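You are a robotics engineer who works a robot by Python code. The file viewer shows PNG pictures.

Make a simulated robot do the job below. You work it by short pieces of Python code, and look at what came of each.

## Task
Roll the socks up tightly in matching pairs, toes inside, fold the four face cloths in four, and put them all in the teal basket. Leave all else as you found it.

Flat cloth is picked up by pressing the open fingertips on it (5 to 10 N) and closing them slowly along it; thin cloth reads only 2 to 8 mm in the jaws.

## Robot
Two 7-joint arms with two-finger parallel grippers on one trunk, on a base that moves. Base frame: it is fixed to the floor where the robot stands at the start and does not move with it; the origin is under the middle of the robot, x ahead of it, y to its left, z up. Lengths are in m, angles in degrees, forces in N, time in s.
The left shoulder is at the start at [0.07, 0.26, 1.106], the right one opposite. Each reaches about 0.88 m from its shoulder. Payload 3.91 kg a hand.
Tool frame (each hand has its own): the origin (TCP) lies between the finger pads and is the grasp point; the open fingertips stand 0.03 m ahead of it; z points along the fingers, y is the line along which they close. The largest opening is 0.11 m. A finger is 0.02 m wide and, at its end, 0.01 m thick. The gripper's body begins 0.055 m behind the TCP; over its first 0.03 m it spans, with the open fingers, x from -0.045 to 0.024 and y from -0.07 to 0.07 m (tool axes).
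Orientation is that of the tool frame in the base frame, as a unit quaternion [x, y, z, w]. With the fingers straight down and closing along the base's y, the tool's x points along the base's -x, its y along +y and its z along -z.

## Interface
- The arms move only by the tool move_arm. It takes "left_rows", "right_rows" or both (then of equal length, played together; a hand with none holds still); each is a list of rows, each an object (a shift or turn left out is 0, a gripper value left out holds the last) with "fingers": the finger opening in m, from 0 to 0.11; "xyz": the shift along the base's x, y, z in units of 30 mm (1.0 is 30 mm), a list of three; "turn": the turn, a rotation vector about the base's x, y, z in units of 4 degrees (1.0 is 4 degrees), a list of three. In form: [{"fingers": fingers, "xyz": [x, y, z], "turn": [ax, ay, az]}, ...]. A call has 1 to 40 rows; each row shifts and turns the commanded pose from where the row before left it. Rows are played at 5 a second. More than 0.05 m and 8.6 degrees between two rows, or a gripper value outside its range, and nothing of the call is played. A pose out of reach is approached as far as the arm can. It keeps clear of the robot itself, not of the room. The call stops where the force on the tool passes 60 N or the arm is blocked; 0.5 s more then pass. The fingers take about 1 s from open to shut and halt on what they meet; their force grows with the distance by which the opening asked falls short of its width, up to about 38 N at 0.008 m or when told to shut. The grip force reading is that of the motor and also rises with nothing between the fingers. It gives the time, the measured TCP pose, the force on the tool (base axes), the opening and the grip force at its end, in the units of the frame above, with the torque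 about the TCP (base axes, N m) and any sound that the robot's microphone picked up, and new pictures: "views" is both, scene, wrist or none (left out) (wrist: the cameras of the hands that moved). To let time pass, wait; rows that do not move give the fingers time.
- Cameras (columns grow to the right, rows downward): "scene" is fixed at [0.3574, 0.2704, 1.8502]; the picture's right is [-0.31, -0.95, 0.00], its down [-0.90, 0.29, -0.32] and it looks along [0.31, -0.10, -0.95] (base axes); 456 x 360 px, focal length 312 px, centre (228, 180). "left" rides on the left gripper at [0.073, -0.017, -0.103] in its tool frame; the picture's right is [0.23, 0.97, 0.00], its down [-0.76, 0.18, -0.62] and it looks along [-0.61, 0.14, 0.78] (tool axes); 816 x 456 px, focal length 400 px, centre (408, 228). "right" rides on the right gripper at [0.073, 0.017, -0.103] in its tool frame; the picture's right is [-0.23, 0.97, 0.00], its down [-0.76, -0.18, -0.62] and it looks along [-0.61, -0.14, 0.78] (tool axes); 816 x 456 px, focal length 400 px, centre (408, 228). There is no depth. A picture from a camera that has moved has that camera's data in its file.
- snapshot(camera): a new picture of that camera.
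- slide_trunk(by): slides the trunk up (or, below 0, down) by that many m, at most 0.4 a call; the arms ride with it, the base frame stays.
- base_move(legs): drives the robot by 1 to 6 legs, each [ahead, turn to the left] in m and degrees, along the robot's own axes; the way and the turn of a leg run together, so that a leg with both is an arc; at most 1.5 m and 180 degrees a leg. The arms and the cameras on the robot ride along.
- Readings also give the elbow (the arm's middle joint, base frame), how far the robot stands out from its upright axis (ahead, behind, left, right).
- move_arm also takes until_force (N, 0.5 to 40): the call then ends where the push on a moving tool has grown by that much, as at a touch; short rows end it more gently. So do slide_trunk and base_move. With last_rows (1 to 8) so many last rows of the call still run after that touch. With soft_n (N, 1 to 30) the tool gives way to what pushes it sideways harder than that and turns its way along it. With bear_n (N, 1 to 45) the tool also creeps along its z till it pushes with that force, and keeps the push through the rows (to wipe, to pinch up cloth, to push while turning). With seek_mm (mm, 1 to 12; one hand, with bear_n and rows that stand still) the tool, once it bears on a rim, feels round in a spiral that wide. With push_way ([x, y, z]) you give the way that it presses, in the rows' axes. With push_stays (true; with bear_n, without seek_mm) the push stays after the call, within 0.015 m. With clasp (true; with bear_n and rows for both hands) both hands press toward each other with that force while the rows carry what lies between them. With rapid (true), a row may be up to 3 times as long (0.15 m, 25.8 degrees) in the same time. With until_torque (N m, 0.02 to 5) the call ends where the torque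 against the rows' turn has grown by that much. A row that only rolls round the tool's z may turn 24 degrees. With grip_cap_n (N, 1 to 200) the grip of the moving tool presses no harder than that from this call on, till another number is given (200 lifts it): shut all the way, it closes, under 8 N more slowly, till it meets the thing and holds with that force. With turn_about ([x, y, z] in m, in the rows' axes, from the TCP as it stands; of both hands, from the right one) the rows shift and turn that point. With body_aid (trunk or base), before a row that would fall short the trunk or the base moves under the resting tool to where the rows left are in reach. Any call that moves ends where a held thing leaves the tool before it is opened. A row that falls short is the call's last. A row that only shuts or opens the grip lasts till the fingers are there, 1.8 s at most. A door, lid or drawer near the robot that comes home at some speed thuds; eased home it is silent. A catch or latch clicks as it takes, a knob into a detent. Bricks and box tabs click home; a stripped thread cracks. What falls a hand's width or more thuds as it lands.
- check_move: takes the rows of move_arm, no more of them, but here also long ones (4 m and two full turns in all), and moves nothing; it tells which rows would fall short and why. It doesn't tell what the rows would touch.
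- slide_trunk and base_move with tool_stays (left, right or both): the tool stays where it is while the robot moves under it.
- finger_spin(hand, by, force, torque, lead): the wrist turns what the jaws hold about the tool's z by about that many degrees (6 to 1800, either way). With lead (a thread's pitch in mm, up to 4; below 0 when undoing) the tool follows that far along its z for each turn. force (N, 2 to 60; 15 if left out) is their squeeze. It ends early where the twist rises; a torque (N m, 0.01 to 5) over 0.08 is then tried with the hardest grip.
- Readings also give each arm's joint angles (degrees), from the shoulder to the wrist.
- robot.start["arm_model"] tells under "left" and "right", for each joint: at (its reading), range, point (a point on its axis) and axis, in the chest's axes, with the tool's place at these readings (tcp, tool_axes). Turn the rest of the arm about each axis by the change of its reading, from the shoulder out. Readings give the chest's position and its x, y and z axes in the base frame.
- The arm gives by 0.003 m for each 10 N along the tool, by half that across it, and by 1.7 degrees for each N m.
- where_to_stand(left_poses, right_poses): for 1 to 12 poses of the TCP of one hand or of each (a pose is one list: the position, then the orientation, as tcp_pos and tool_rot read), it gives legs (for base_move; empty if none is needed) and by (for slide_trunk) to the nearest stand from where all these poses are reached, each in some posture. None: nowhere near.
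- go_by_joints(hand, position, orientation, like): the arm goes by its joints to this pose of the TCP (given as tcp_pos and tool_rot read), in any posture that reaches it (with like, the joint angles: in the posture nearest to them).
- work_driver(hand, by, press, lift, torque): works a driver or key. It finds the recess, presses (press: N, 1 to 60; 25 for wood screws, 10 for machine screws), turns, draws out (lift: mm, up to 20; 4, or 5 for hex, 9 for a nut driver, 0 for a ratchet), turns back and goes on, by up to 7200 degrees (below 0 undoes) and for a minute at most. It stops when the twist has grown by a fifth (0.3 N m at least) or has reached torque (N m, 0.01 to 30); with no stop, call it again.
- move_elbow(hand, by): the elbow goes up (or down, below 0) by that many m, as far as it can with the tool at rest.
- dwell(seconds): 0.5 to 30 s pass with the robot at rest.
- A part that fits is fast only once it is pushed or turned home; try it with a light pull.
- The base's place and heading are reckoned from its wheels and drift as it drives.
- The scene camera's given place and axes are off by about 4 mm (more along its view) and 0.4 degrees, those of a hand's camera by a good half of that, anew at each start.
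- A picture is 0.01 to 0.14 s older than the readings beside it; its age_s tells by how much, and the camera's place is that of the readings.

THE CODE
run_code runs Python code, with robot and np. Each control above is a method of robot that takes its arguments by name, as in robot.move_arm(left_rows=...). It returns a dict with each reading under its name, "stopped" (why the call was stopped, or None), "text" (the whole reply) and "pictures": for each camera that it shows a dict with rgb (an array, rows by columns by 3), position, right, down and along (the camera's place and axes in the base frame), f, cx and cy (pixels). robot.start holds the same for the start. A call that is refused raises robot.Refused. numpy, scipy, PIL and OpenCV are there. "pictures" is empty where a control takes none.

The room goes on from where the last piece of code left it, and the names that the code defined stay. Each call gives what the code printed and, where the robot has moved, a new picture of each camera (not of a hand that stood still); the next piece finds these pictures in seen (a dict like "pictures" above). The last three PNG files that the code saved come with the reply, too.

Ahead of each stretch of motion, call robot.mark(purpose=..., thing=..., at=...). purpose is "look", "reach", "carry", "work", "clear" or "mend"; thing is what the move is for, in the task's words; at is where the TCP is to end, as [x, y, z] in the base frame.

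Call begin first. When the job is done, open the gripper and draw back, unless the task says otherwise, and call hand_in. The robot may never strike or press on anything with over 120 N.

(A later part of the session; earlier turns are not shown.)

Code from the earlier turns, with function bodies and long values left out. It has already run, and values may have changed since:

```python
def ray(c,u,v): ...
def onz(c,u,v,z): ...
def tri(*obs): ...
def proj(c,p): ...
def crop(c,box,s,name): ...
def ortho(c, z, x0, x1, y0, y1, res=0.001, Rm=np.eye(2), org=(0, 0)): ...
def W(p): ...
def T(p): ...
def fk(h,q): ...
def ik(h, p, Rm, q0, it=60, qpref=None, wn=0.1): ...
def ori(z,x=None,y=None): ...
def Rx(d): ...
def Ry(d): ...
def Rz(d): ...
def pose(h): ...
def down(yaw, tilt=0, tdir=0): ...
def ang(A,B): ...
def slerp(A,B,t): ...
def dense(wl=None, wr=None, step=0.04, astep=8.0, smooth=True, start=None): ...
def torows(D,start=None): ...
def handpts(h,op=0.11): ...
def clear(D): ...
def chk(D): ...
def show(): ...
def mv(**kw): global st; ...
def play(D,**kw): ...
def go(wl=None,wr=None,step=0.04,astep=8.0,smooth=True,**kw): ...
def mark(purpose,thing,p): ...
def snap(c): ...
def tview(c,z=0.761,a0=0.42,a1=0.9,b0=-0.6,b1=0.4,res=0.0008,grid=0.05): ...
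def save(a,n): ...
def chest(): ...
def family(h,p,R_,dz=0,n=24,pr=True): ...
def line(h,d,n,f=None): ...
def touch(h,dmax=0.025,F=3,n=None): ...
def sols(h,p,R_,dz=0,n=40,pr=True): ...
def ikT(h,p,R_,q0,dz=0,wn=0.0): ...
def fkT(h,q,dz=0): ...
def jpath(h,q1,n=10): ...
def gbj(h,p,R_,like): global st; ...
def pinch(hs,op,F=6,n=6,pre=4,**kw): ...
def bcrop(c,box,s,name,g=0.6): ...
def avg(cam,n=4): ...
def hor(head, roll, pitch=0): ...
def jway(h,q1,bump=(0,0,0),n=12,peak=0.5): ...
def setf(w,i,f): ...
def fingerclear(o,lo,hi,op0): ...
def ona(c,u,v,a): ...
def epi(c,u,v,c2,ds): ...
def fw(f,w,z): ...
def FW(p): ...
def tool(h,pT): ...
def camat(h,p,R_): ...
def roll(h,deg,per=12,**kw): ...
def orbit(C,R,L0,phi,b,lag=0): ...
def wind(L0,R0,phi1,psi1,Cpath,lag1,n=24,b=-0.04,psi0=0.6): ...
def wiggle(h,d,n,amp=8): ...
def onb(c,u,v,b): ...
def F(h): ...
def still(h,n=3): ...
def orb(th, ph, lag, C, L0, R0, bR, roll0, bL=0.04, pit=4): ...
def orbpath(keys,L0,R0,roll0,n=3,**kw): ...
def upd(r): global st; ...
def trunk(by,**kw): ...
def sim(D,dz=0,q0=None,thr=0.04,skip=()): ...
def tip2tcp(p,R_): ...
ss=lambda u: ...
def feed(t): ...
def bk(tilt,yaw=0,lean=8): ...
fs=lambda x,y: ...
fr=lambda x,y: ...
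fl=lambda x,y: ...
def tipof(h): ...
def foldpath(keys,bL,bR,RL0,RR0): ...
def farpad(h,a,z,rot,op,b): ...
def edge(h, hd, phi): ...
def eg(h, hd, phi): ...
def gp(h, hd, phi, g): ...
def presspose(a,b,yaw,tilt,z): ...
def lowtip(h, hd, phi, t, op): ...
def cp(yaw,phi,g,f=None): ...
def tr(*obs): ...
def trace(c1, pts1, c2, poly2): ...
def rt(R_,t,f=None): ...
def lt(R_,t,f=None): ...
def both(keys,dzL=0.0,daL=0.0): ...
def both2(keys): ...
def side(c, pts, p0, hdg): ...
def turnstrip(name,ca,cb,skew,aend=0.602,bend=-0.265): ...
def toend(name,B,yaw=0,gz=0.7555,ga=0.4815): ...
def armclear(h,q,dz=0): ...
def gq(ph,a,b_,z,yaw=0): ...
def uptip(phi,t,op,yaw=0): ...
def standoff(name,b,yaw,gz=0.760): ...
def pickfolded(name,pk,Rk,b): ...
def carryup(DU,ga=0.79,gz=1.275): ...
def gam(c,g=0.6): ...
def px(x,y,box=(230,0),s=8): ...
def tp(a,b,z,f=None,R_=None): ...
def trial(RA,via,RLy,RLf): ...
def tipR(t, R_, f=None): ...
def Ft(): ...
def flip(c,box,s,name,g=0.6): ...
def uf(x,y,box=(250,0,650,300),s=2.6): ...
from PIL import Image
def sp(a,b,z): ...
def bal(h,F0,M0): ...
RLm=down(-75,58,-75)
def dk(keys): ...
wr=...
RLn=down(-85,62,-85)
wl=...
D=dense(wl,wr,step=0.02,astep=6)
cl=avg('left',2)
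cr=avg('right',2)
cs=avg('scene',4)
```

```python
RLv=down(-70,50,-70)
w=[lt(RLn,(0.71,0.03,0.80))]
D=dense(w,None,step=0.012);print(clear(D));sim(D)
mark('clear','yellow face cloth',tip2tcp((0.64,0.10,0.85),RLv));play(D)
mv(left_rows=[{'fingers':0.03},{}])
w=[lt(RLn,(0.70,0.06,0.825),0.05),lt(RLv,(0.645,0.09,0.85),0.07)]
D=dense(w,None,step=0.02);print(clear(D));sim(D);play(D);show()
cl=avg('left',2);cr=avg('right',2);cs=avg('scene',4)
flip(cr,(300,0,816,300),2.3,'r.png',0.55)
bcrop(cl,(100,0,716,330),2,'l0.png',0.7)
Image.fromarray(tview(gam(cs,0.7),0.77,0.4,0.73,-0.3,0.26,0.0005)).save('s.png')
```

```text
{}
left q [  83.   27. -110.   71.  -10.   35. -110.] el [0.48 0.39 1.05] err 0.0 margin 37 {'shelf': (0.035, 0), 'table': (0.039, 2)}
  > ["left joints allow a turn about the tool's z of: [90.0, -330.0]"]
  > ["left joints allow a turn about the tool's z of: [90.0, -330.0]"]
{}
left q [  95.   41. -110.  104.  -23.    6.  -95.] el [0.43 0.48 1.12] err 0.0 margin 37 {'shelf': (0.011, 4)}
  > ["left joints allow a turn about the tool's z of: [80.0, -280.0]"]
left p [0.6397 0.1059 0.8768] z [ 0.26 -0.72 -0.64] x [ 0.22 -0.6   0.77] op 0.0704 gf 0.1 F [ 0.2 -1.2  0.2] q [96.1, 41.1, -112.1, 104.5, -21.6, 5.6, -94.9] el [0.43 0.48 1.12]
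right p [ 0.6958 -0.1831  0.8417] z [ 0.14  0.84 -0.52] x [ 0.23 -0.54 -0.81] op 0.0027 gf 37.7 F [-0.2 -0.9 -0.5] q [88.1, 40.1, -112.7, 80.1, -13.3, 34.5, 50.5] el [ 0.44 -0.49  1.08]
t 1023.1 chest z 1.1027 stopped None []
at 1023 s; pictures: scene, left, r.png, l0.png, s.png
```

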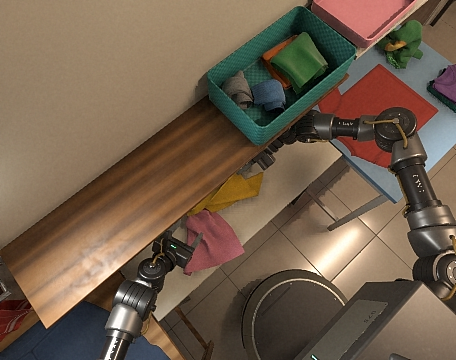

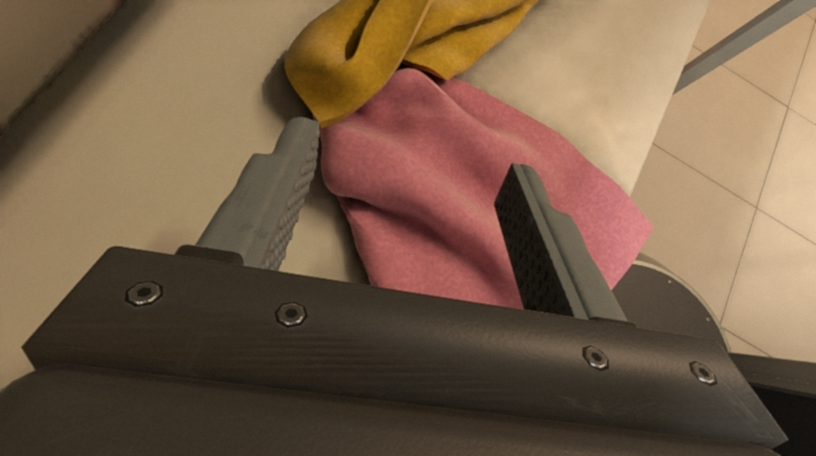

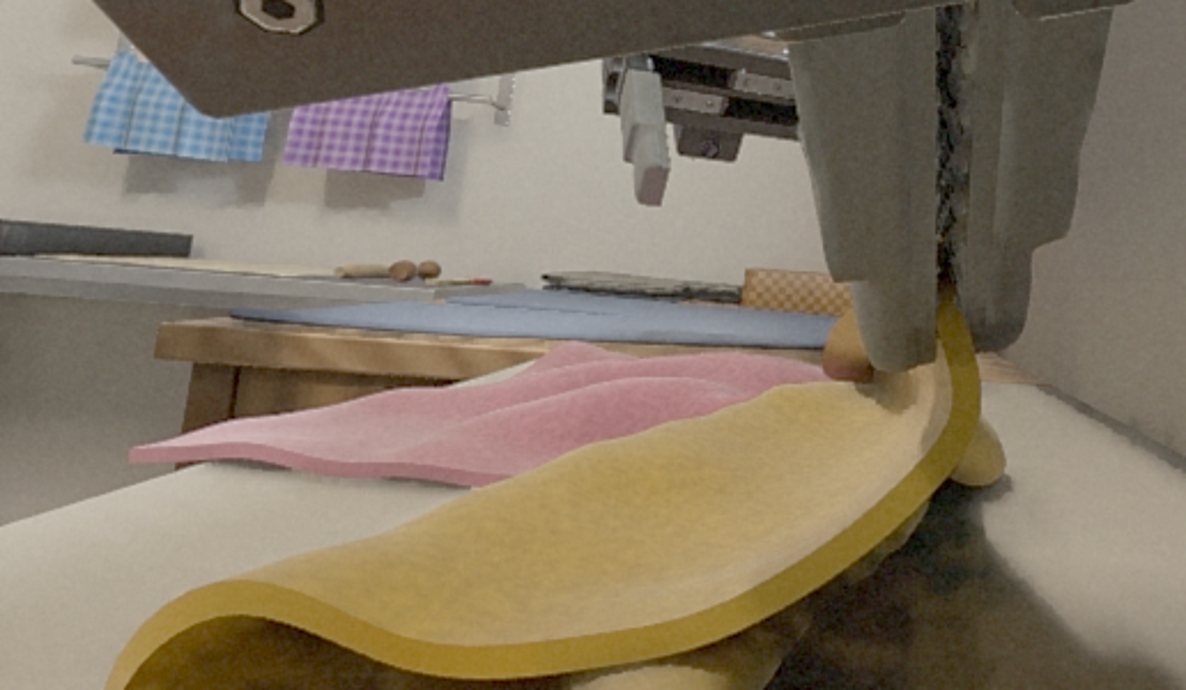

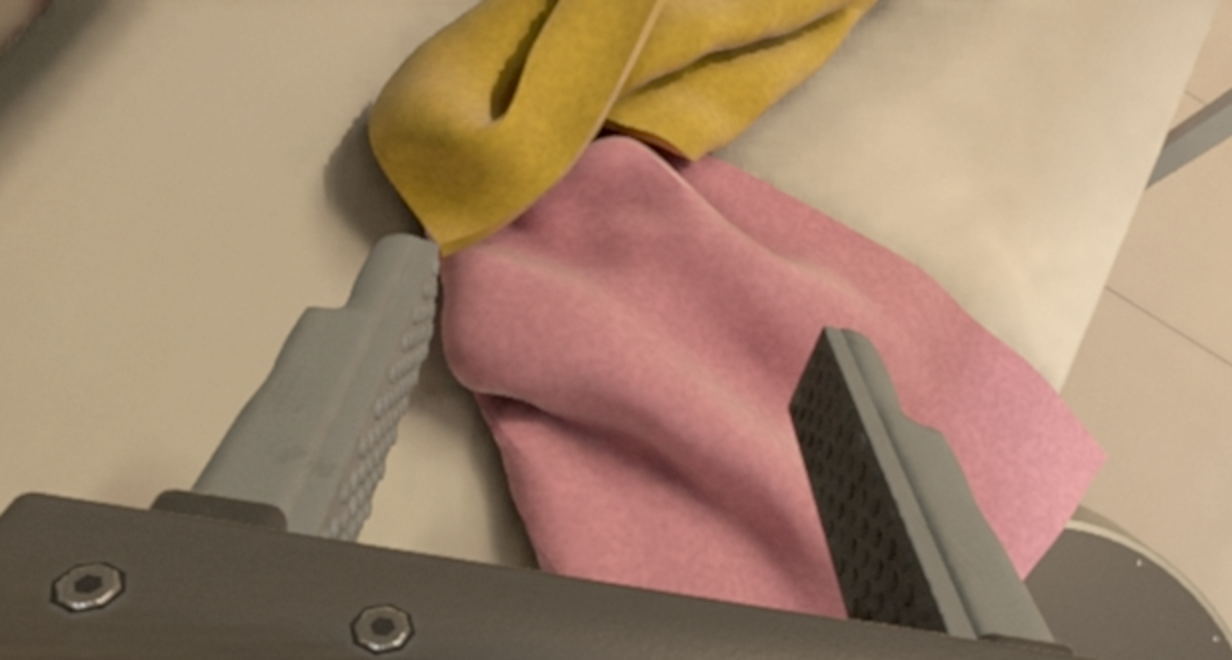

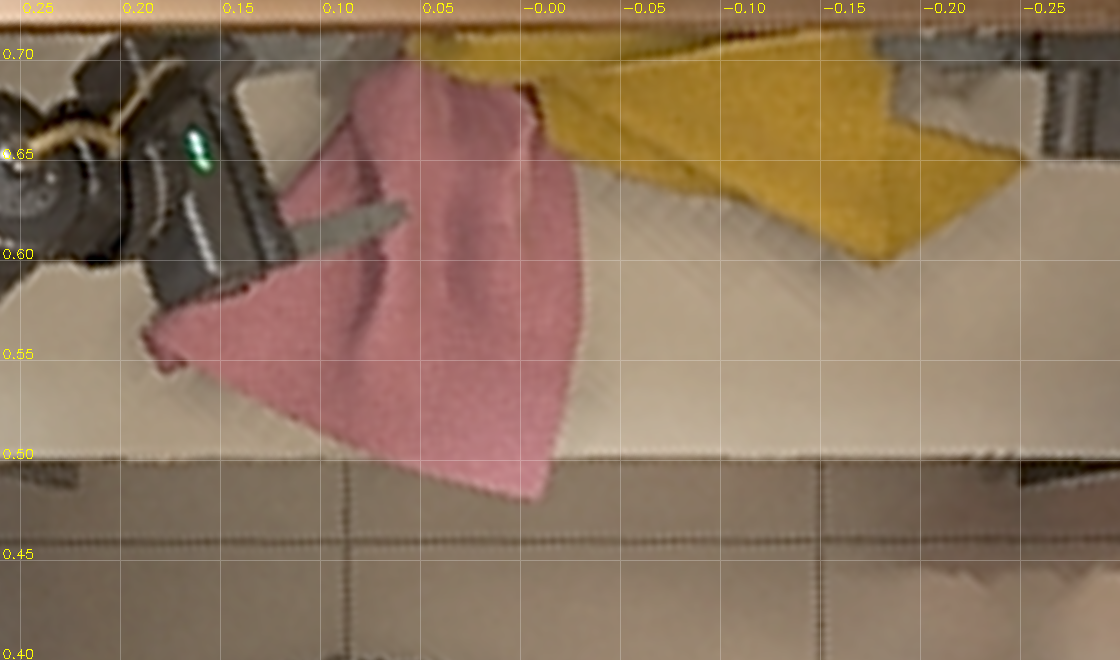

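```python
wr=[rt(eg('right',57,74),(0.63,-0.165,0.865)),rt(eg('right',55,76),(0.565,-0.165,0.92)),rt(eg('right',52,78),(0.545,-0.16,0.985))]
RLv=down(-75,62,-75)
wl=[lt(RLv,(0.63,0.09,0.85)),lt(RLv,(0.615,0.085,0.85)),lt(RLv,(0.60,0.08,0.85))]
D=dense(wl,wr,step=0.022,astep=6);chk(D);sim(D)
```

```text
rows 11 clear {} | every row is in reach
left q [  89.   48. -111.  111.  -10.    7. -104.] el [0.41 0.51 1.08] err 0.0 margin 33 {'shelf': (0.025, 0)}
right q [ 112.   58. -108.  122.  -30.   20.   72.] el [ 0.35 -0.58  1.18] err 0.0 margin 22 {'shelf': (0.027, 1)}
at 1023 s; pictures: scene
```

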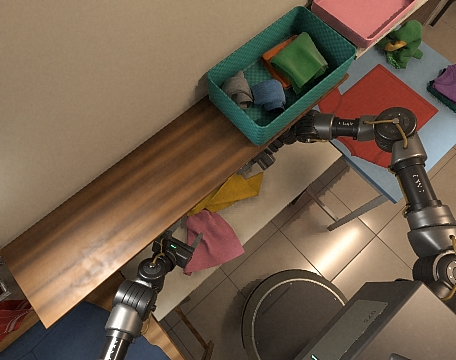

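```python
mark('work','yellow face cloth',wr[-1][0]);play(D);show()
cl=avg('left',2);cr=avg('right',2);cs=avg('scene',4)
bcrop(cl,(100,0,716,330),2,'l0.png',0.7)
bcrop(cs,(140,130,330,290),5,'s.png',0.7)
```

```text
> ["left joints allow a turn about the tool's z of: [70.0, -280.0]", "right joints allow a turn about the tool's z of: [100.0, -240.0]"]
left p [0.5936 0.1006 0.8734] z [ 0.23 -0.85 -0.47] x [ 0.12 -0.46  0.88] op 0.0704 gf 0.0 F [-0.1 -1.4 -0.1] q [88.1, 47.6, -110.1, 110.9, -10.3, 7.3, -104.1] el [0.41 0.51 1.08]
right p [ 0.5407 -0.1831  1.0037] z [ 0.13  0.79 -0.6 ] x [ 0.16 -0.62 -0.77] op 0.0027 gf 38.2 F [-0.1 -0.6 -0.8] q [112.1, 57.5, -108.3, 122.0, -30.3, 19.8, 72.7] el [ 0.34 -0.58  1.18]
t 1025.7 chest z 1.1034 stopped None []
at 1027 s; pictures: scene, right, left, l0.png, s.png
```

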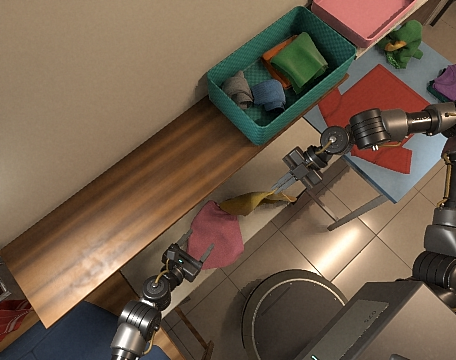

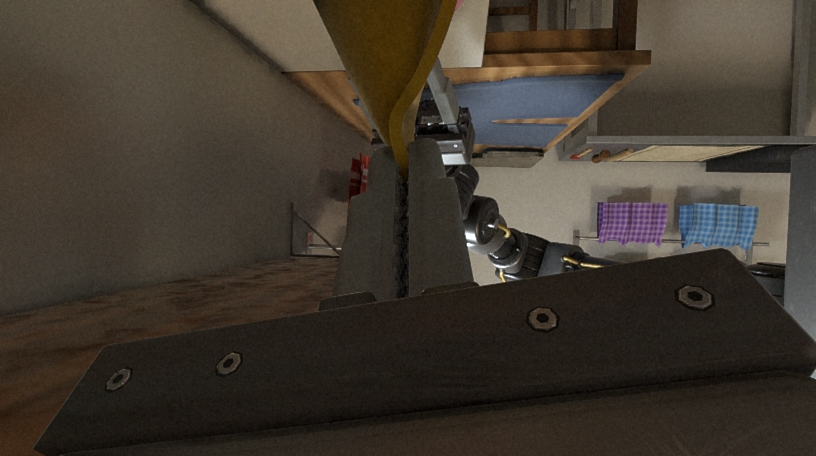

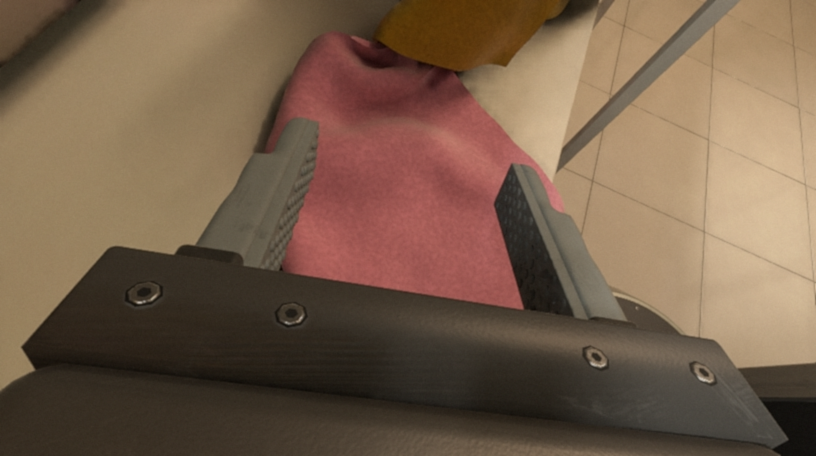

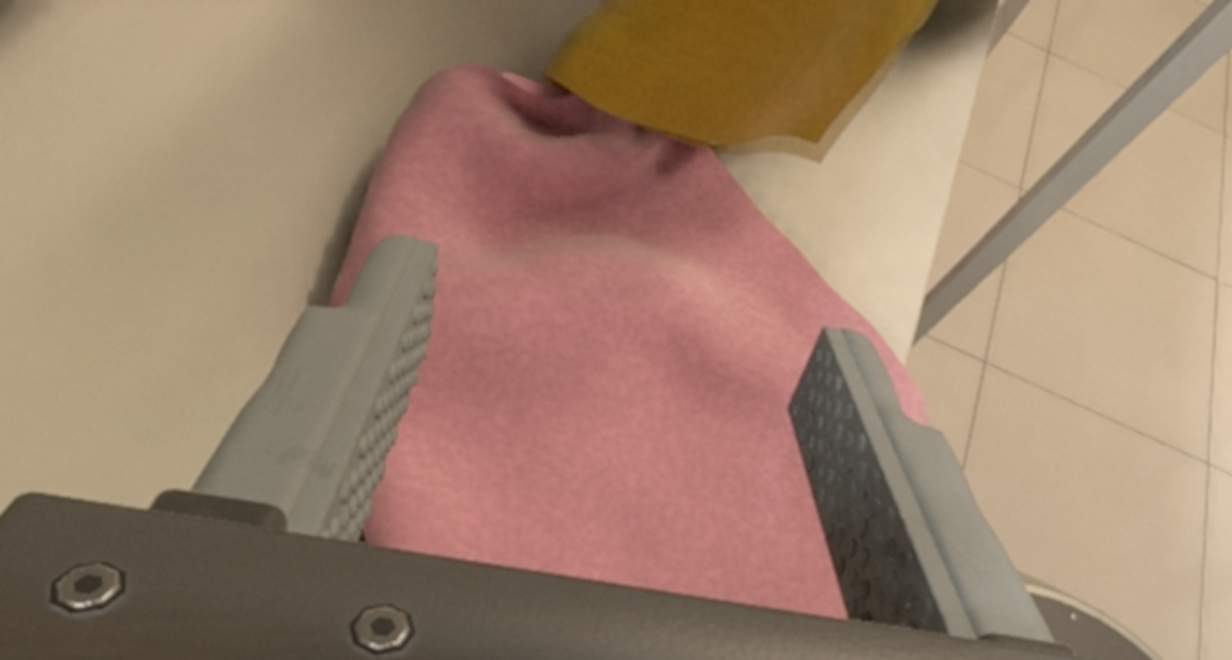

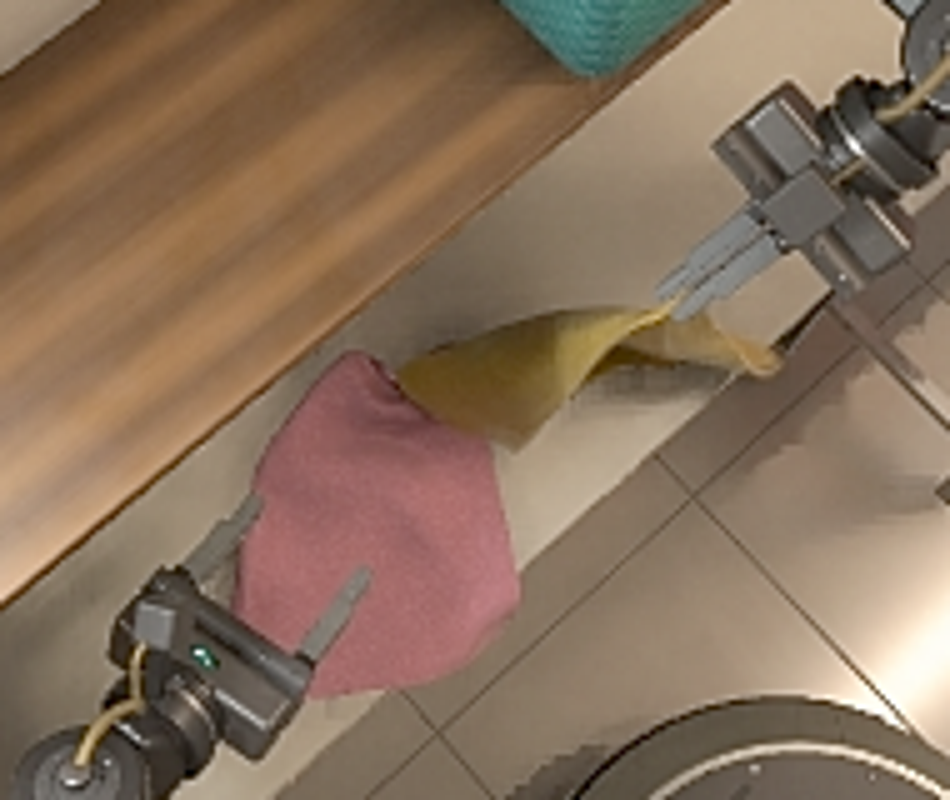

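```python
def sc(x,y,box=(140,130),s=5): return (box[0]+x/s-0.5,box[1]+y/s-0.5)
print('B',tr((cl,100+821/2,160/2),(cs,*sc(515,452))))
print('back',tr((cl,100+546/2,77/2),(cs,*sc(397,372))))
print('pink back',tr((cl,100+470/2,65/2),(cs,*sc(355,350))))
trace(cl,[(100+870/2,80/2),(100+925/2,10/2)],cs,[sc(515,452),sc(560,405),sc(600,360),sc(640,325),sc(675,305)])
trace(cl,[(100+720/2,146/2),(100+630/2,120/2)],cs,[sc(515,452),sc(480,432),sc(440,418),sc(410,395),sc(397,372)])
for z in(0.77,0.8):print('D',T(onz(cs,*sc(775,365),z)),'P3',T(onz(cs,*sc(520,600),z)))
bcrop(cl,(290,0,590,130),4,'l0.png',0.55)
```

```text
B (array([ 0.5639, -0.0744,  0.7856]), [0.0018, 0.0018])
back (array([ 0.66  , -0.0504,  0.7902]), [0.0015, 0.0015])
pink back (array([ 0.6867, -0.0393,  0.792 ]), [0.0058, 0.0058])
(535.0, 40.0) [ 0.5619 -0.0736  0.8207] [0.0001, 0.0001]
(562.5, 5.0) [ 0.5589 -0.0734  0.8471] [0.0, 0.0]
(460.0, 73.0) [ 0.5966 -0.0651  0.7804] [0.0002, 0.0002]
(415.0, 60.0) [ 0.6273 -0.0495  0.789 ] [0.0002, 0.0002]
D [ 0.4917 -0.2591  0.77  ] P3 [ 0.4899 -0.0118  0.77  ]
D [ 0.4902 -0.2489  0.8   ] P3 [ 0.4884 -0.0086  0.8   ]
at 1027 s; pictures: l0.png
```

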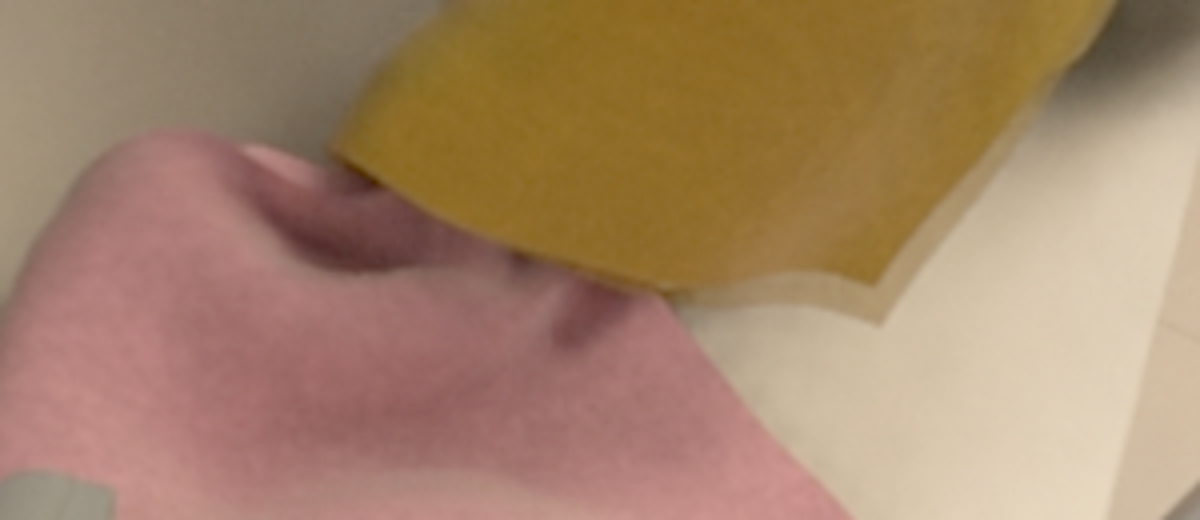

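```python
RLv=down(-70,88,-70)
wr=[rt(eg('right',50,80),(0.535,-0.12,1.03)),rt(eg('right',48,82),(0.525,-0.06,1.075))]
wl=[lt(down(-72,75,-72),(0.545,0.12,0.865),0.06),lt(RLv,(0.495,0.14,0.875),0.05)]
D=dense(wl,wr,step=0.018,astep=5);chk(D);sim(D)
```

```text
rows 9 clear {} | every row is in reach
left q [  67.   67. -111.  126.   20.   15. -123.] el [0.28 0.59 1.03] err 0.0 margin 18 {}
right q [ 122.   41. -101.  121.  -34.   20.   96.] el [ 0.39 -0.5   1.26] err 0.0 margin 21 {'shelf': (0.031, 2)}
at 1029 s; pictures: scene
```

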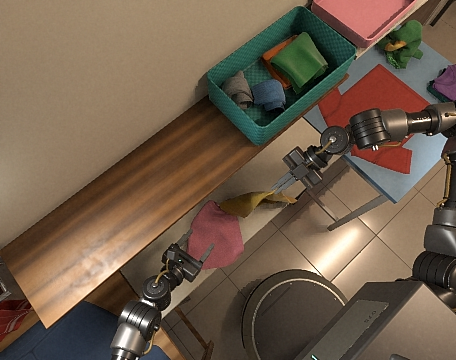

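```python
mark('work','yellow face cloth',wr[-1][0]);play(D);upd(robot.dwell(seconds=1.5));show()
cl=avg('left',2);cr=avg('right',2);cs=avg('scene',4)
bcrop(cl,(100,0,716,330),2,'l0.png',0.6)
bcrop(cs,(140,130,330,290),5,'s.png',0.7)
```

```text
> ["left joints allow a turn about the tool's z of: [50.0, -290.0]", "right joints allow a turn about the tool's z of: [70.0, -270.0]"]
  > ['trunk travel left (down, up): [-0.613, 0.327]']
left p [0.4852 0.1681 0.8856] z [ 0.34 -0.94 -0.03] x [ 0.01 -0.03  1.  ] op 0.0503 gf 0.0 F [-0.1 -0.8 -0.1] q [67.4, 67.5, -111.3, 126.0, 20.2, 15.0, -122.4] el [0.28 0.59 1.03]
right p [ 0.5223 -0.083   1.0941] z [ 0.1   0.74 -0.66] x [ 0.1  -0.67 -0.74] op 0.0027 gf 37.6 F [-0.  -0.8 -0.4] q [122.1, 41.6, -100.9, 121.0, -34.2, 20.3, 96.5] el [ 0.39 -0.5   1.26]
t 1032.5 chest z 1.1024 stopped None []
at 1033 s; pictures: scene, right, left, l0.png, s.png
```

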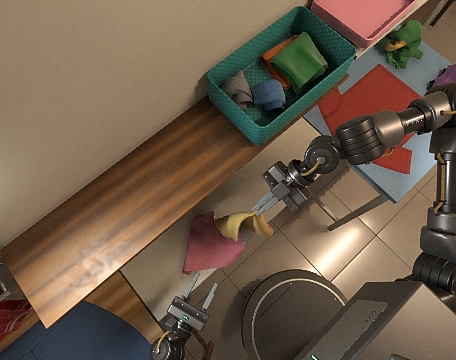

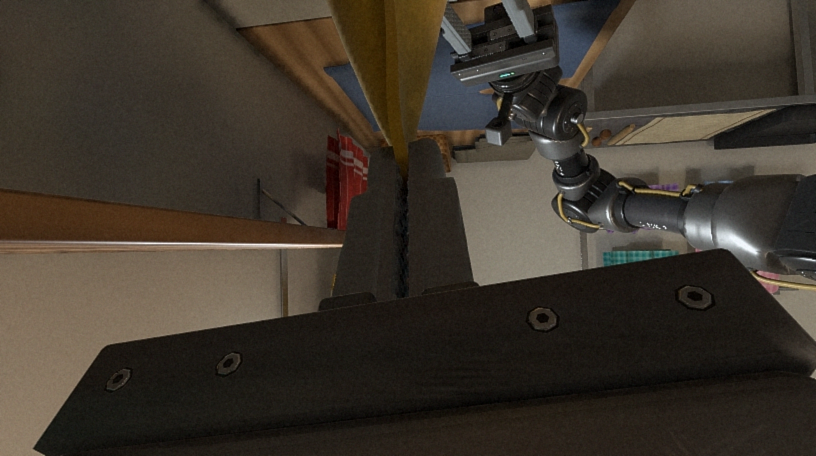

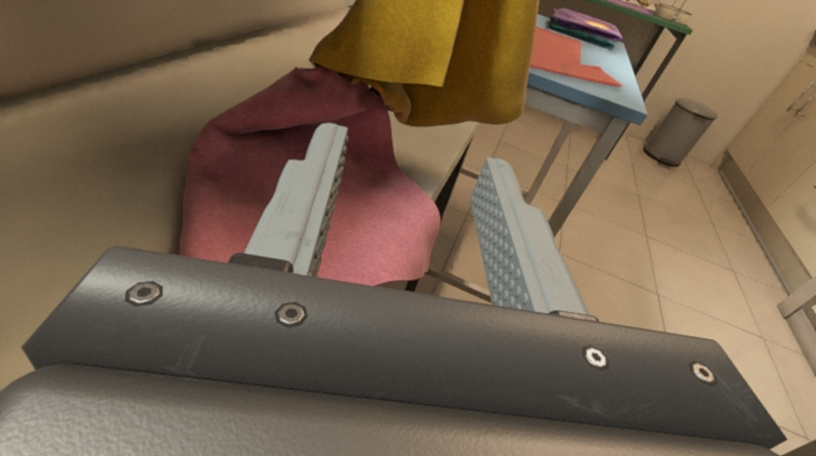

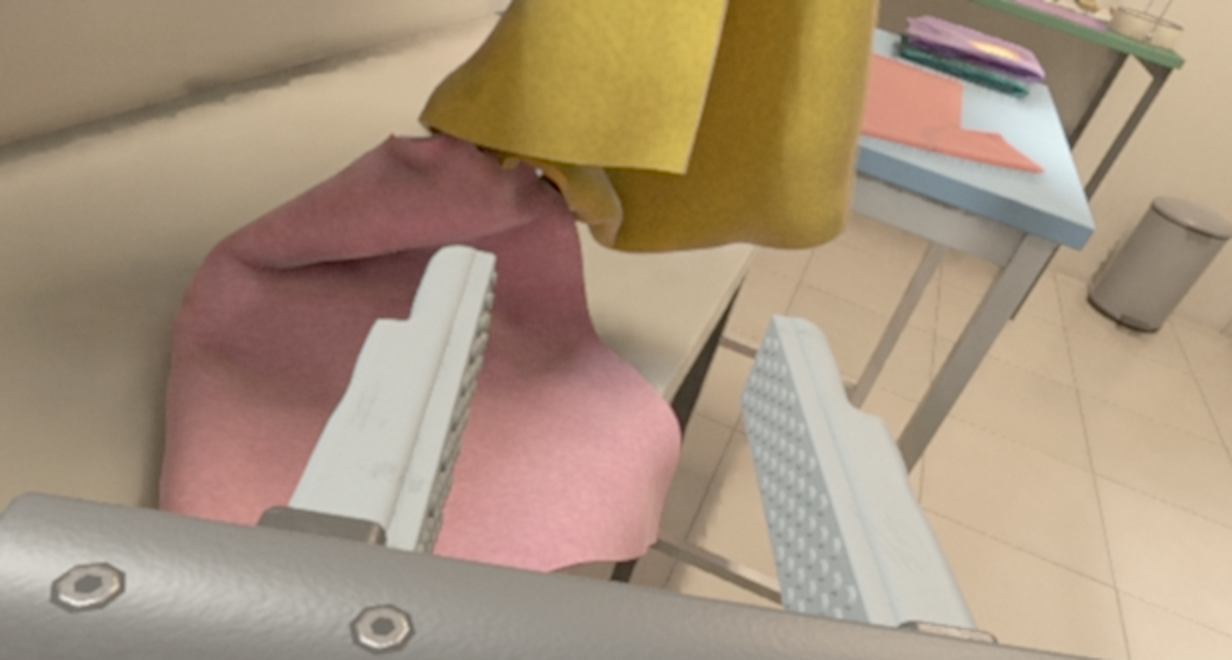

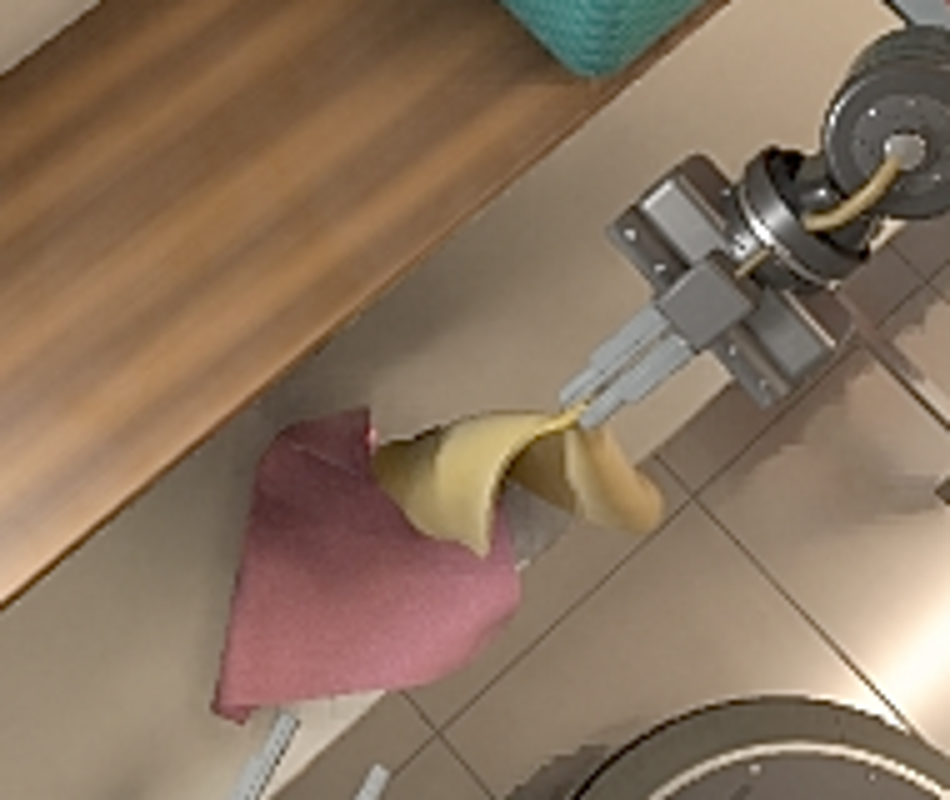

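```python
cl=avg('left',6)
print('B',tr((cl,100+686/2,174/2),(cs,*sc(484,557))))
print('back',tr((cl,100+420/2,120/2),(cs,*sc(373,462))))
print('pink tip',tr((cl,100+390/2,136/2),(cs,*sc(368,408))))
trace(cl,[(100+706/2,90/2),(100+727/2,5/2)],cs,[sc(484,557),sc(490,520),sc(497,480),sc(520,450),sc(560,425)])
trace(cl,[(100+620/2,168/2),(100+540/2,158/2),(100+470/2,140/2)],cs,[sc(484,557),sc(455,541),sc(420,530),sc(395,498),sc(373,470)])
bcrop(cl,(280,30,470,150),6,'l0.png',0.5)
```

```text
B (array([ 0.518 , -0.0024,  0.8663]), [0.0014, 0.0014])
back (array([0.6122, 0.0097, 0.8556]), [0.0005, 0.0005])
pink tip (array([ 0.6426, -0.0149,  0.8345]), [0.0039, 0.0039])
(453.0, 45.0) [0.5176 0.0003 0.8944] [0.0001, 0.0001]
(463.5, 2.5) [ 0.5189 -0.0011  0.9185] [0.0001, 0.0001]
(410.0, 84.0) [0.5379 0.004  0.8626] [0.0001, 0.0001]
(370.0, 79.0) [0.5626 0.0161 0.8608] [0.0, 0.0]
(335.0, 70.0) [0.5894 0.0144 0.8573] [0.0001, 0.0001]
at 1035 s; pictures: l0.png
```

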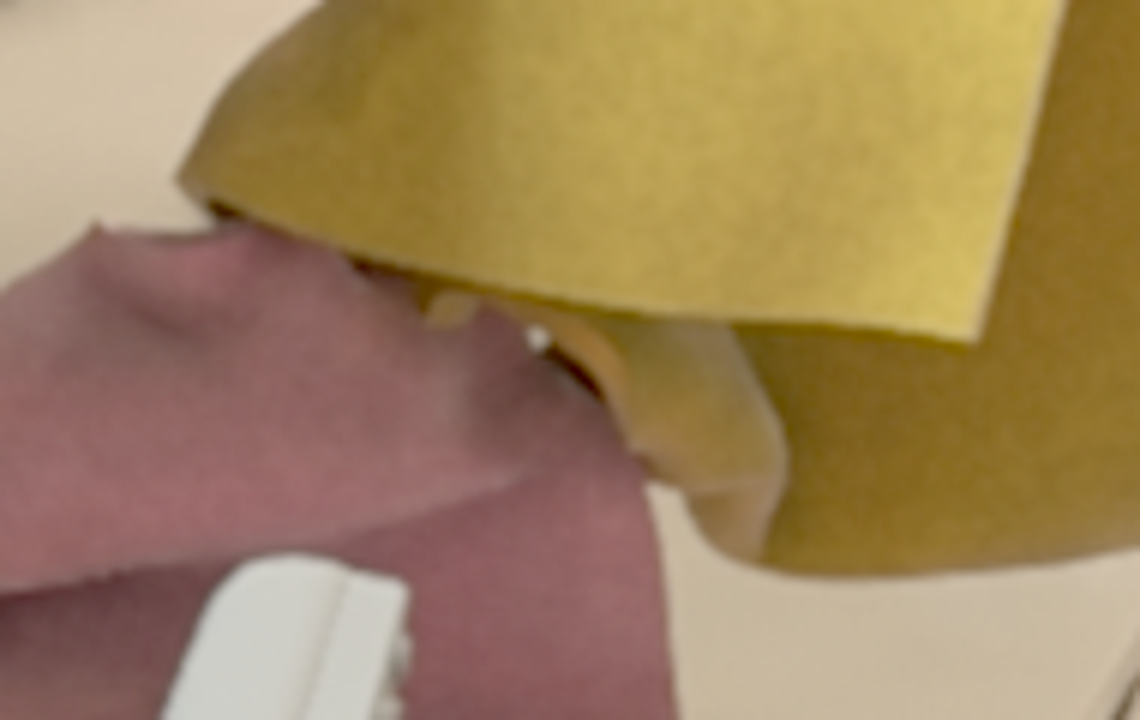

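```python
for a,b in[(0.535,0.0),(0.565,0.0),(0.565,-0.08),(0.565,-0.16),(0.565,-0.22)]:
  for head in(-15,-30,-45):
    Rg=down(head,100,head);t=np.array([a,b,0.88])
    w=[lt(slerp(pose('left')[1],Rg,0.5),(t+tipof('left'))/2-[0.03,0,0]),(t-0.075*Rg[:,2],Rg),(t-0.03*Rg[:,2],Rg)]
    D=dense(w,None,step=0.025,astep=7.5);print(a,b,head,end=' ');sim(D,thr=0.03);print('     ',robot.check_move(**torows(D))['text'][:130])
```

```text
0.535 0.0 -15 left q [ -15.  -23.    4.  135.  -44.  -29. -172.] el [0.07 0.1  0.76] err 0.0437 margin 0 {'wood': (-0.067, 4)}
      left hand would fall short: row 6, 7, 8, 9, 10 (row 6: joint 7 at its end (1 is at the shoulder); short by 0.009 m and 3.0 degrees
0.535 0.0 -30 left q [  46.   22. -114.  125.   84.  -22. -172.] el [0.38 0.36 0.84] err 0.0099 margin 0 {'wood': (-0.008, 5)}
      left hand would fall short: row 6 (row 6: joint 7 at its end (1 is at the shoulder); short by 0.017 m and 6.0 degrees; the last po
0.535 0.0 -45 left q [  44.   34. -103.  125.   54.  -16. -153.] el [0.35 0.44 0.86] err 0.0 margin 11 {'wood': (0.013, 5)}
      every row is in reach
0.565 0.0 -15 left q [  39.   16. -102.  113.   84.  -21. -172.] el [0.36 0.33 0.81] err 0.0304 margin 0 {'wood': (-0.04, 7), 'table': (0.027, 7)}
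      left hand would fall short: row 6, 7, 8 (row 6: joint 7 at its end (1 is at the shoulder); short by 0.018 m and 7.0 degrees; anoth
0.565 0.0 -30 left q [  48.   22. -113.  121.   82.  -25. -168.] el [0.39 0.36 0.85] err 0.0016 margin 0 {'wood': (-0.002, 5)}
      every row is in reach
0.565 0.0 -45 left q [  48.   34. -102.  120.   52.  -16. -147.] el [0.37 0.44 0.88] err 0.0 margin 13 {'wood': (0.022, 4)}
      every row is in reach
0.565 -0.08 -15 left q [  -7.  -23.   -6.  126.  -38.  -33. -172.] el [0.11 0.1  0.75] err 0.0595 margin 0 {'wood': (-0.065, 5)}
      left hand would fall short: row 6, 7, 8, 9, 10 (row 6: joint 7 at its end (1 is at the shoulder); short by 0.004 m and 1.0 degrees
0.565 -0.08 -30 left q [  47.   10. -110.  112.   83.  -29. -170.] el [0.4  0.28 0.84] err 0.0067 margin 0 {'wood': (-0.013, 6)}
      left hand would fall short: row 9 (row 9: joint 5, 7 at its end (1 is at the shoulder); short by 0.022 m and 5.0 degrees; another 
0.565 -0.08 -45 left q [  46.   22. -100.  114.   52.  -21. -151.] el [0.39 0.36 0.85] err 0.0 margin 13 {'wood': (-0.002, 7)}
      every row is in reach
0.565 -0.16 -15 left q [  37.  -10. -100.   86.   84.  -25. -172.] el [0.34 0.15 0.81] err 0.0309 margin 0 {'wood': (-0.045, 6), 'table': (0.025, 12)}
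      left hand would fall short: row 8, 9, 10, 11, 12, 13 (row 8: joint 7 at its end (1 is at the shoulder); short by 0.024 m and 4.0 d
0.565 -0.16 -30 left q [  46.   -2. -109.   99.   81.  -33. -168.] el [0.4  0.21 0.84] err 0.0057 margin 0 {'wood': (-0.027, 8)}
      left hand would fall short: row 11, 12 (row 11: joint 5, 7 at its end (1 is at the shoulder); short by 0.019 m and 3.0 degrees; an
0.565 -0.16 -45 left q [  44.   10.  -97.  105.   51.  -24. -153.] el [0.39 0.28 0.83] err 0.0 margin 13 {'wood': (-0.009, 11)}
      every row is in reach
0.565 -0.22 -15 left q [  36.  -21. -100.   73.   84.  -28. -172.] el [0.33 0.09 0.82] err 0.0252 margin 0 {'wood': (0.003, 6)}
      left hand would fall short: row 9, 10, 11, 12, 13, 14, 15 (row 9: joint 5, 7 at its end (1 is at the shoulder); short by 0.024 m a
0.565 -0.22 -30 left q [  46.  -11. -108.   88.   78.  -34. -164.] el [0.38 0.15 0.84] err 0.0013 margin 0 {'wood': (-0.027, 9)}
      every row is in reach
0.565 -0.22 -45 left q [  44.    1.  -96.   96.   50.  -24. -153.] el [0.39 0.22 0.83] err 0.0 margin 13 {'wood': (-0.002, 11)}
      every row is in reach
at 1035 s; pictures: scene
```

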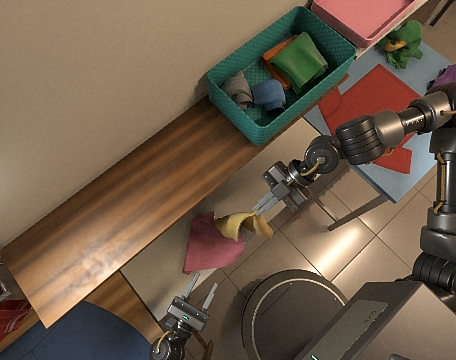

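```python
for yaw,h_,ph in[(-45,40,90),(-60,35,90),(-75,30,95),(-90,30,95),(-60,45,100)]:
    Rn=Rz(yaw)@eg('right',h_,ph)
    D=dense(None,[rt(Rn,(0.545,-0.07,1.075))],step=0.02,astep=6);print(yaw,h_,ph,clear(D),end=' ');sim(D);print('     ',robot.check_move(**torows(D))['text'][:130])
```

```text
-45 40 90 {} right q [ 134.   30. -103.  128.  -51.    2.  152.] el [ 0.38 -0.44  1.34] err 0.0 margin 16 {}
      every row is in reach
-60 35 90 {} right q [ 139.   22. -104.  126.  -58.    5.  170.] el [ 0.38 -0.38  1.37] err 0.0 margin 2 {}
      every row is in reach
-75 30 95 {} right q [123.  20. -82. 115. -84.  10. 172.] el [ 0.44 -0.37  1.3 ] err 0.0181 margin 0 {}
      right hand would fall short: row 13, 14 (row 13: joint 5, 7 at its end (1 is at the shoulder); short by 0.001 m and 5.0 degrees; a
-90 30 95 {} right q [128.  15. -90. 104. -84.  16. 172.] el [ 0.42 -0.34  1.33] err 0.0461 margin 0 {'shelf': (0.035, 15)}
      right hand would fall short: row 12, 13, 14, 15, 16 (row 12: joint 5, 7 at its end (1 is at the shoulder); short by 0.001 m and 6.
-60 45 100 {} right q [ 161.   13. -147.  133.   -7.   -9.  172.] el [ 0.28 -0.34  1.45] err 0.0018 margin 0 {}
      every row is in reach
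at 1035 s; pictures: scene
```

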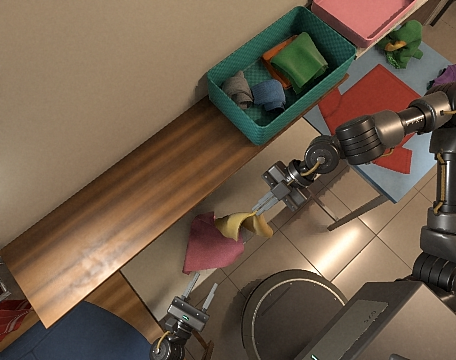

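```python
Rn=Rz(-50)@eg('right',38,90);RLv=down(-50,90,-50)
D=dense([lt(RLv,(0.49,0.10,0.895),0.05)],[rt(Rn,(0.55,-0.07,1.095))],step=0.012,astep=5);chk(D);sim(D)
mark('reach','yellow face cloth',(0.53,0.03,0.9));play(D);upd(robot.dwell(seconds=1.0));show()
cl=avg('left',3);cr=avg('right',2);cs=avg('scene',4)
bcrop(cl,(100,0,716,330),2,'l0.png',0.6)
bcrop(cs,(140,130,330,290),5,'s.png',0.7)
```

```text
rows 11 clear {} | every row is in reach
left q [  54.   58. -109.  141.   42.  -17. -144.] el [0.3  0.56 0.96] err 0.0 margin 3 {}
right q [ 137.   27. -102.  125.  -55.    6.  156.] el [ 0.37 -0.42  1.36] err 0.0 margin 16 {}
  > ["left joints allow a turn about the tool's z of: [30.0, -320.0]", "right joints allow a turn about the tool's z of: [10.0, -330.0]"]
  > ['trunk travel left (down, up): [-0.613, 0.327]']
left p [0.4703 0.1228 0.9055] z [ 0.64 -0.77  0.  ] x [-0. -0.  1.] op 0.0503 gf 0.0 F [0.7 0.1 0.7] q [53.9, 58.4, -109.6, 141.6, 41.9, -16.6, -144.1] el [0.3  0.56 0.96]
right p [ 0.5362 -0.0815  1.1182] z [ 0.47  0.4  -0.79] x [-0.6  -0.51 -0.62] op 0.0024 gf 37.7 F [-0.3 -0.6 -0.4] q [137.1, 27.5, -102.2, 124.7, -54.5, 5.8, 156.2] el [ 0.37 -0.42  1.35]
t 1038.5 chest z 1.1025 stopped None []
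at 1039 s; pictures: scene, right, left, l0.png, s.png
```

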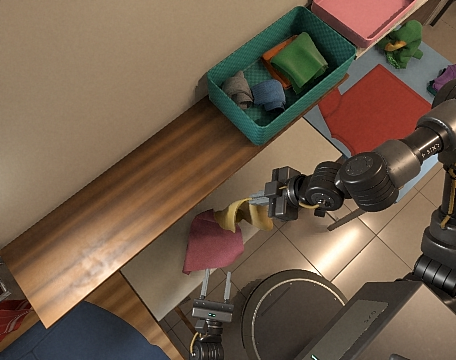

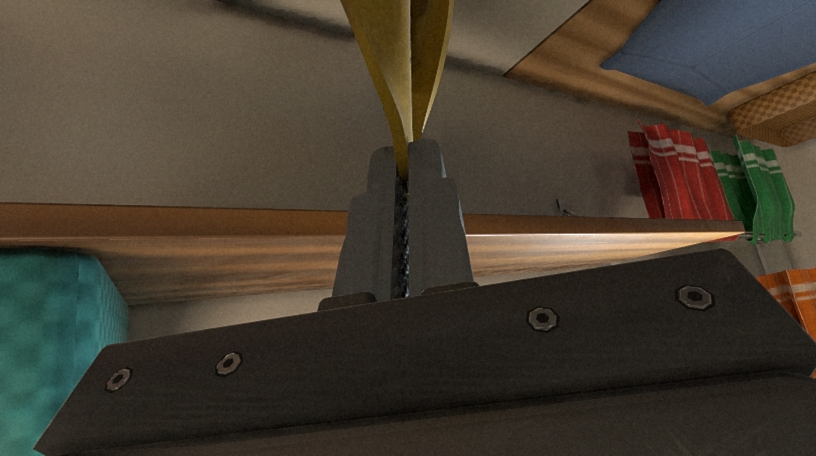

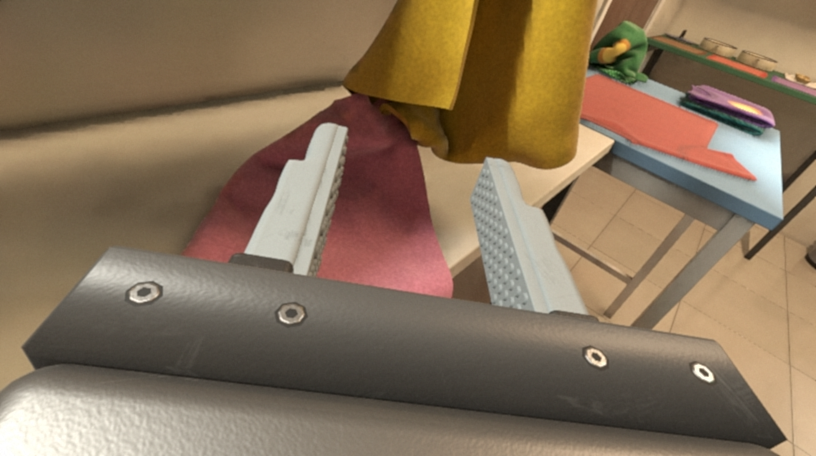

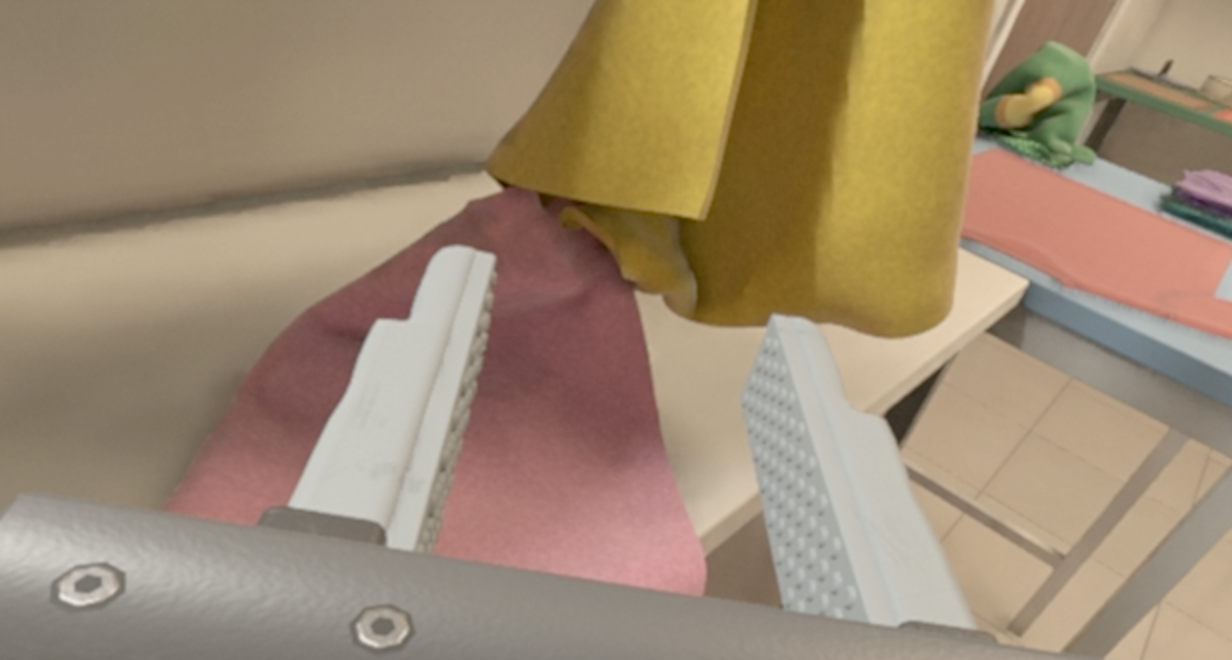

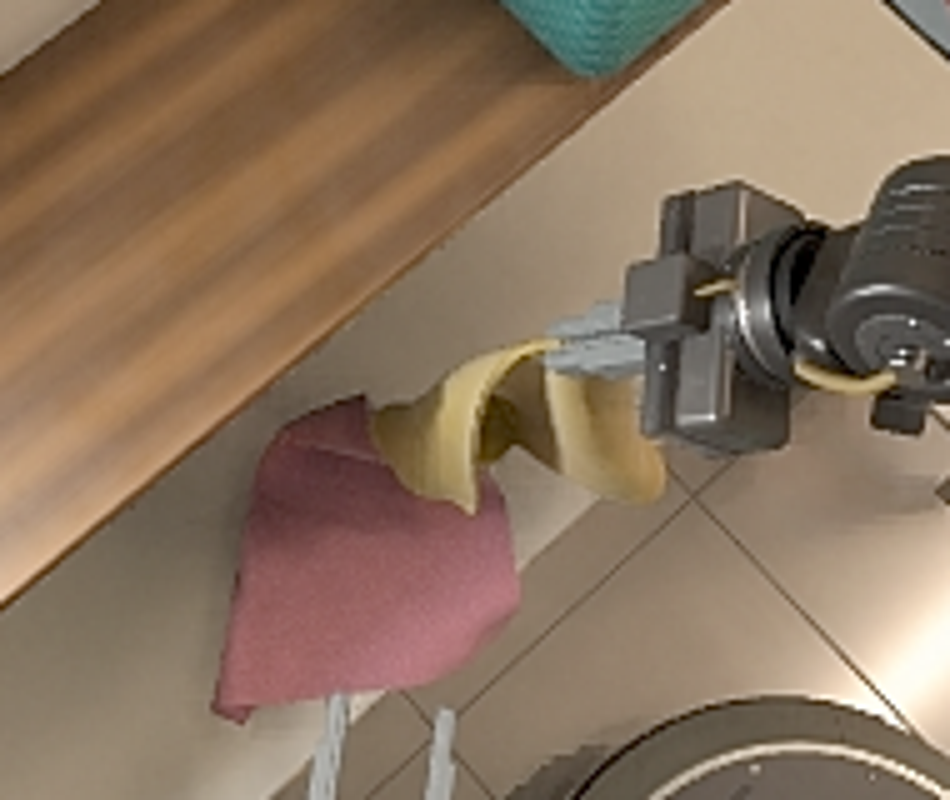

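```python
B_,e=tr((cl,100+702/2,220/2),(cs,*sc(473,516)));print('B',B_,e)
print('back',tr((cl,100+486/2,166/2),(cs,*sc(369,420))))
trace(cl,[(100+722/2,140/2),(100+745/2,30/2)],cs,[sc(473,516),sc(474,470),sc(478,410),sc(495,372),sc(530,348)])
trace(cl,[(100+660/2,213/2),(100+610/2,205/2),(100+550/2,195/2)],cs,[sc(473,516),sc(450,502),sc(420,497),sc(395,475),sc(378,450)])
for head,pit in[(-40,88),(-35,85),(-45,92)]:
    Rg=down(head,pit,head);t=B_+[0.0,0,0.012]
    w=[(t-0.06*Rg[:,2],Rg),(t-0.015*Rg[:,2],Rg)]
    D=dense(w,None,step=0.02,astep=7.5);print(head,end=' ');sim(D,thr=0.05);print('     ',robot.check_move(**torows(D))['text'][:130])
```

```text
B [ 0.5401 -0.0119  0.8863] [0.0008, 0.0008]
back (array([ 0.632 , -0.0052,  0.8683]), [0.0009, 0.0009])
(461.0, 70.0) [ 0.5394 -0.0097  0.9124] [0.0, 0.0]
(472.5, 15.0) [ 0.5457 -0.015   0.9412] [0.0, 0.0]
(430.0, 106.5) [ 0.5528 -0.0083  0.8834] [0.0001, 0.0001]
(405.0, 102.5) [0.5669 0.0007 0.8815] [0.0, 0.0]
(375.0, 97.5) [0.5883 0.0063 0.8768] [0.0001, 0.0001]
-40 left q [  49.   29. -100.  131.   55.  -41. -159.] el [0.39 0.4  0.87] err 0.0 margin 2 {'wood': (0.022, 5)}
      every row is in reach
-35 left q [   5.    7.  -37.  133.    1.  -48. -172.] el [0.19 0.27 0.73] err 0.0 margin 0 {'wood': (-0.072, 4)}
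      every row is in reach
-45 left q [  52.   32. -102.  128.   50.  -32. -150.] el [0.39 0.42 0.89] err 0.0 margin 3 {'wood': (0.04, 5)}
      every row is in reach
at 1039 s; pictures: scene
```

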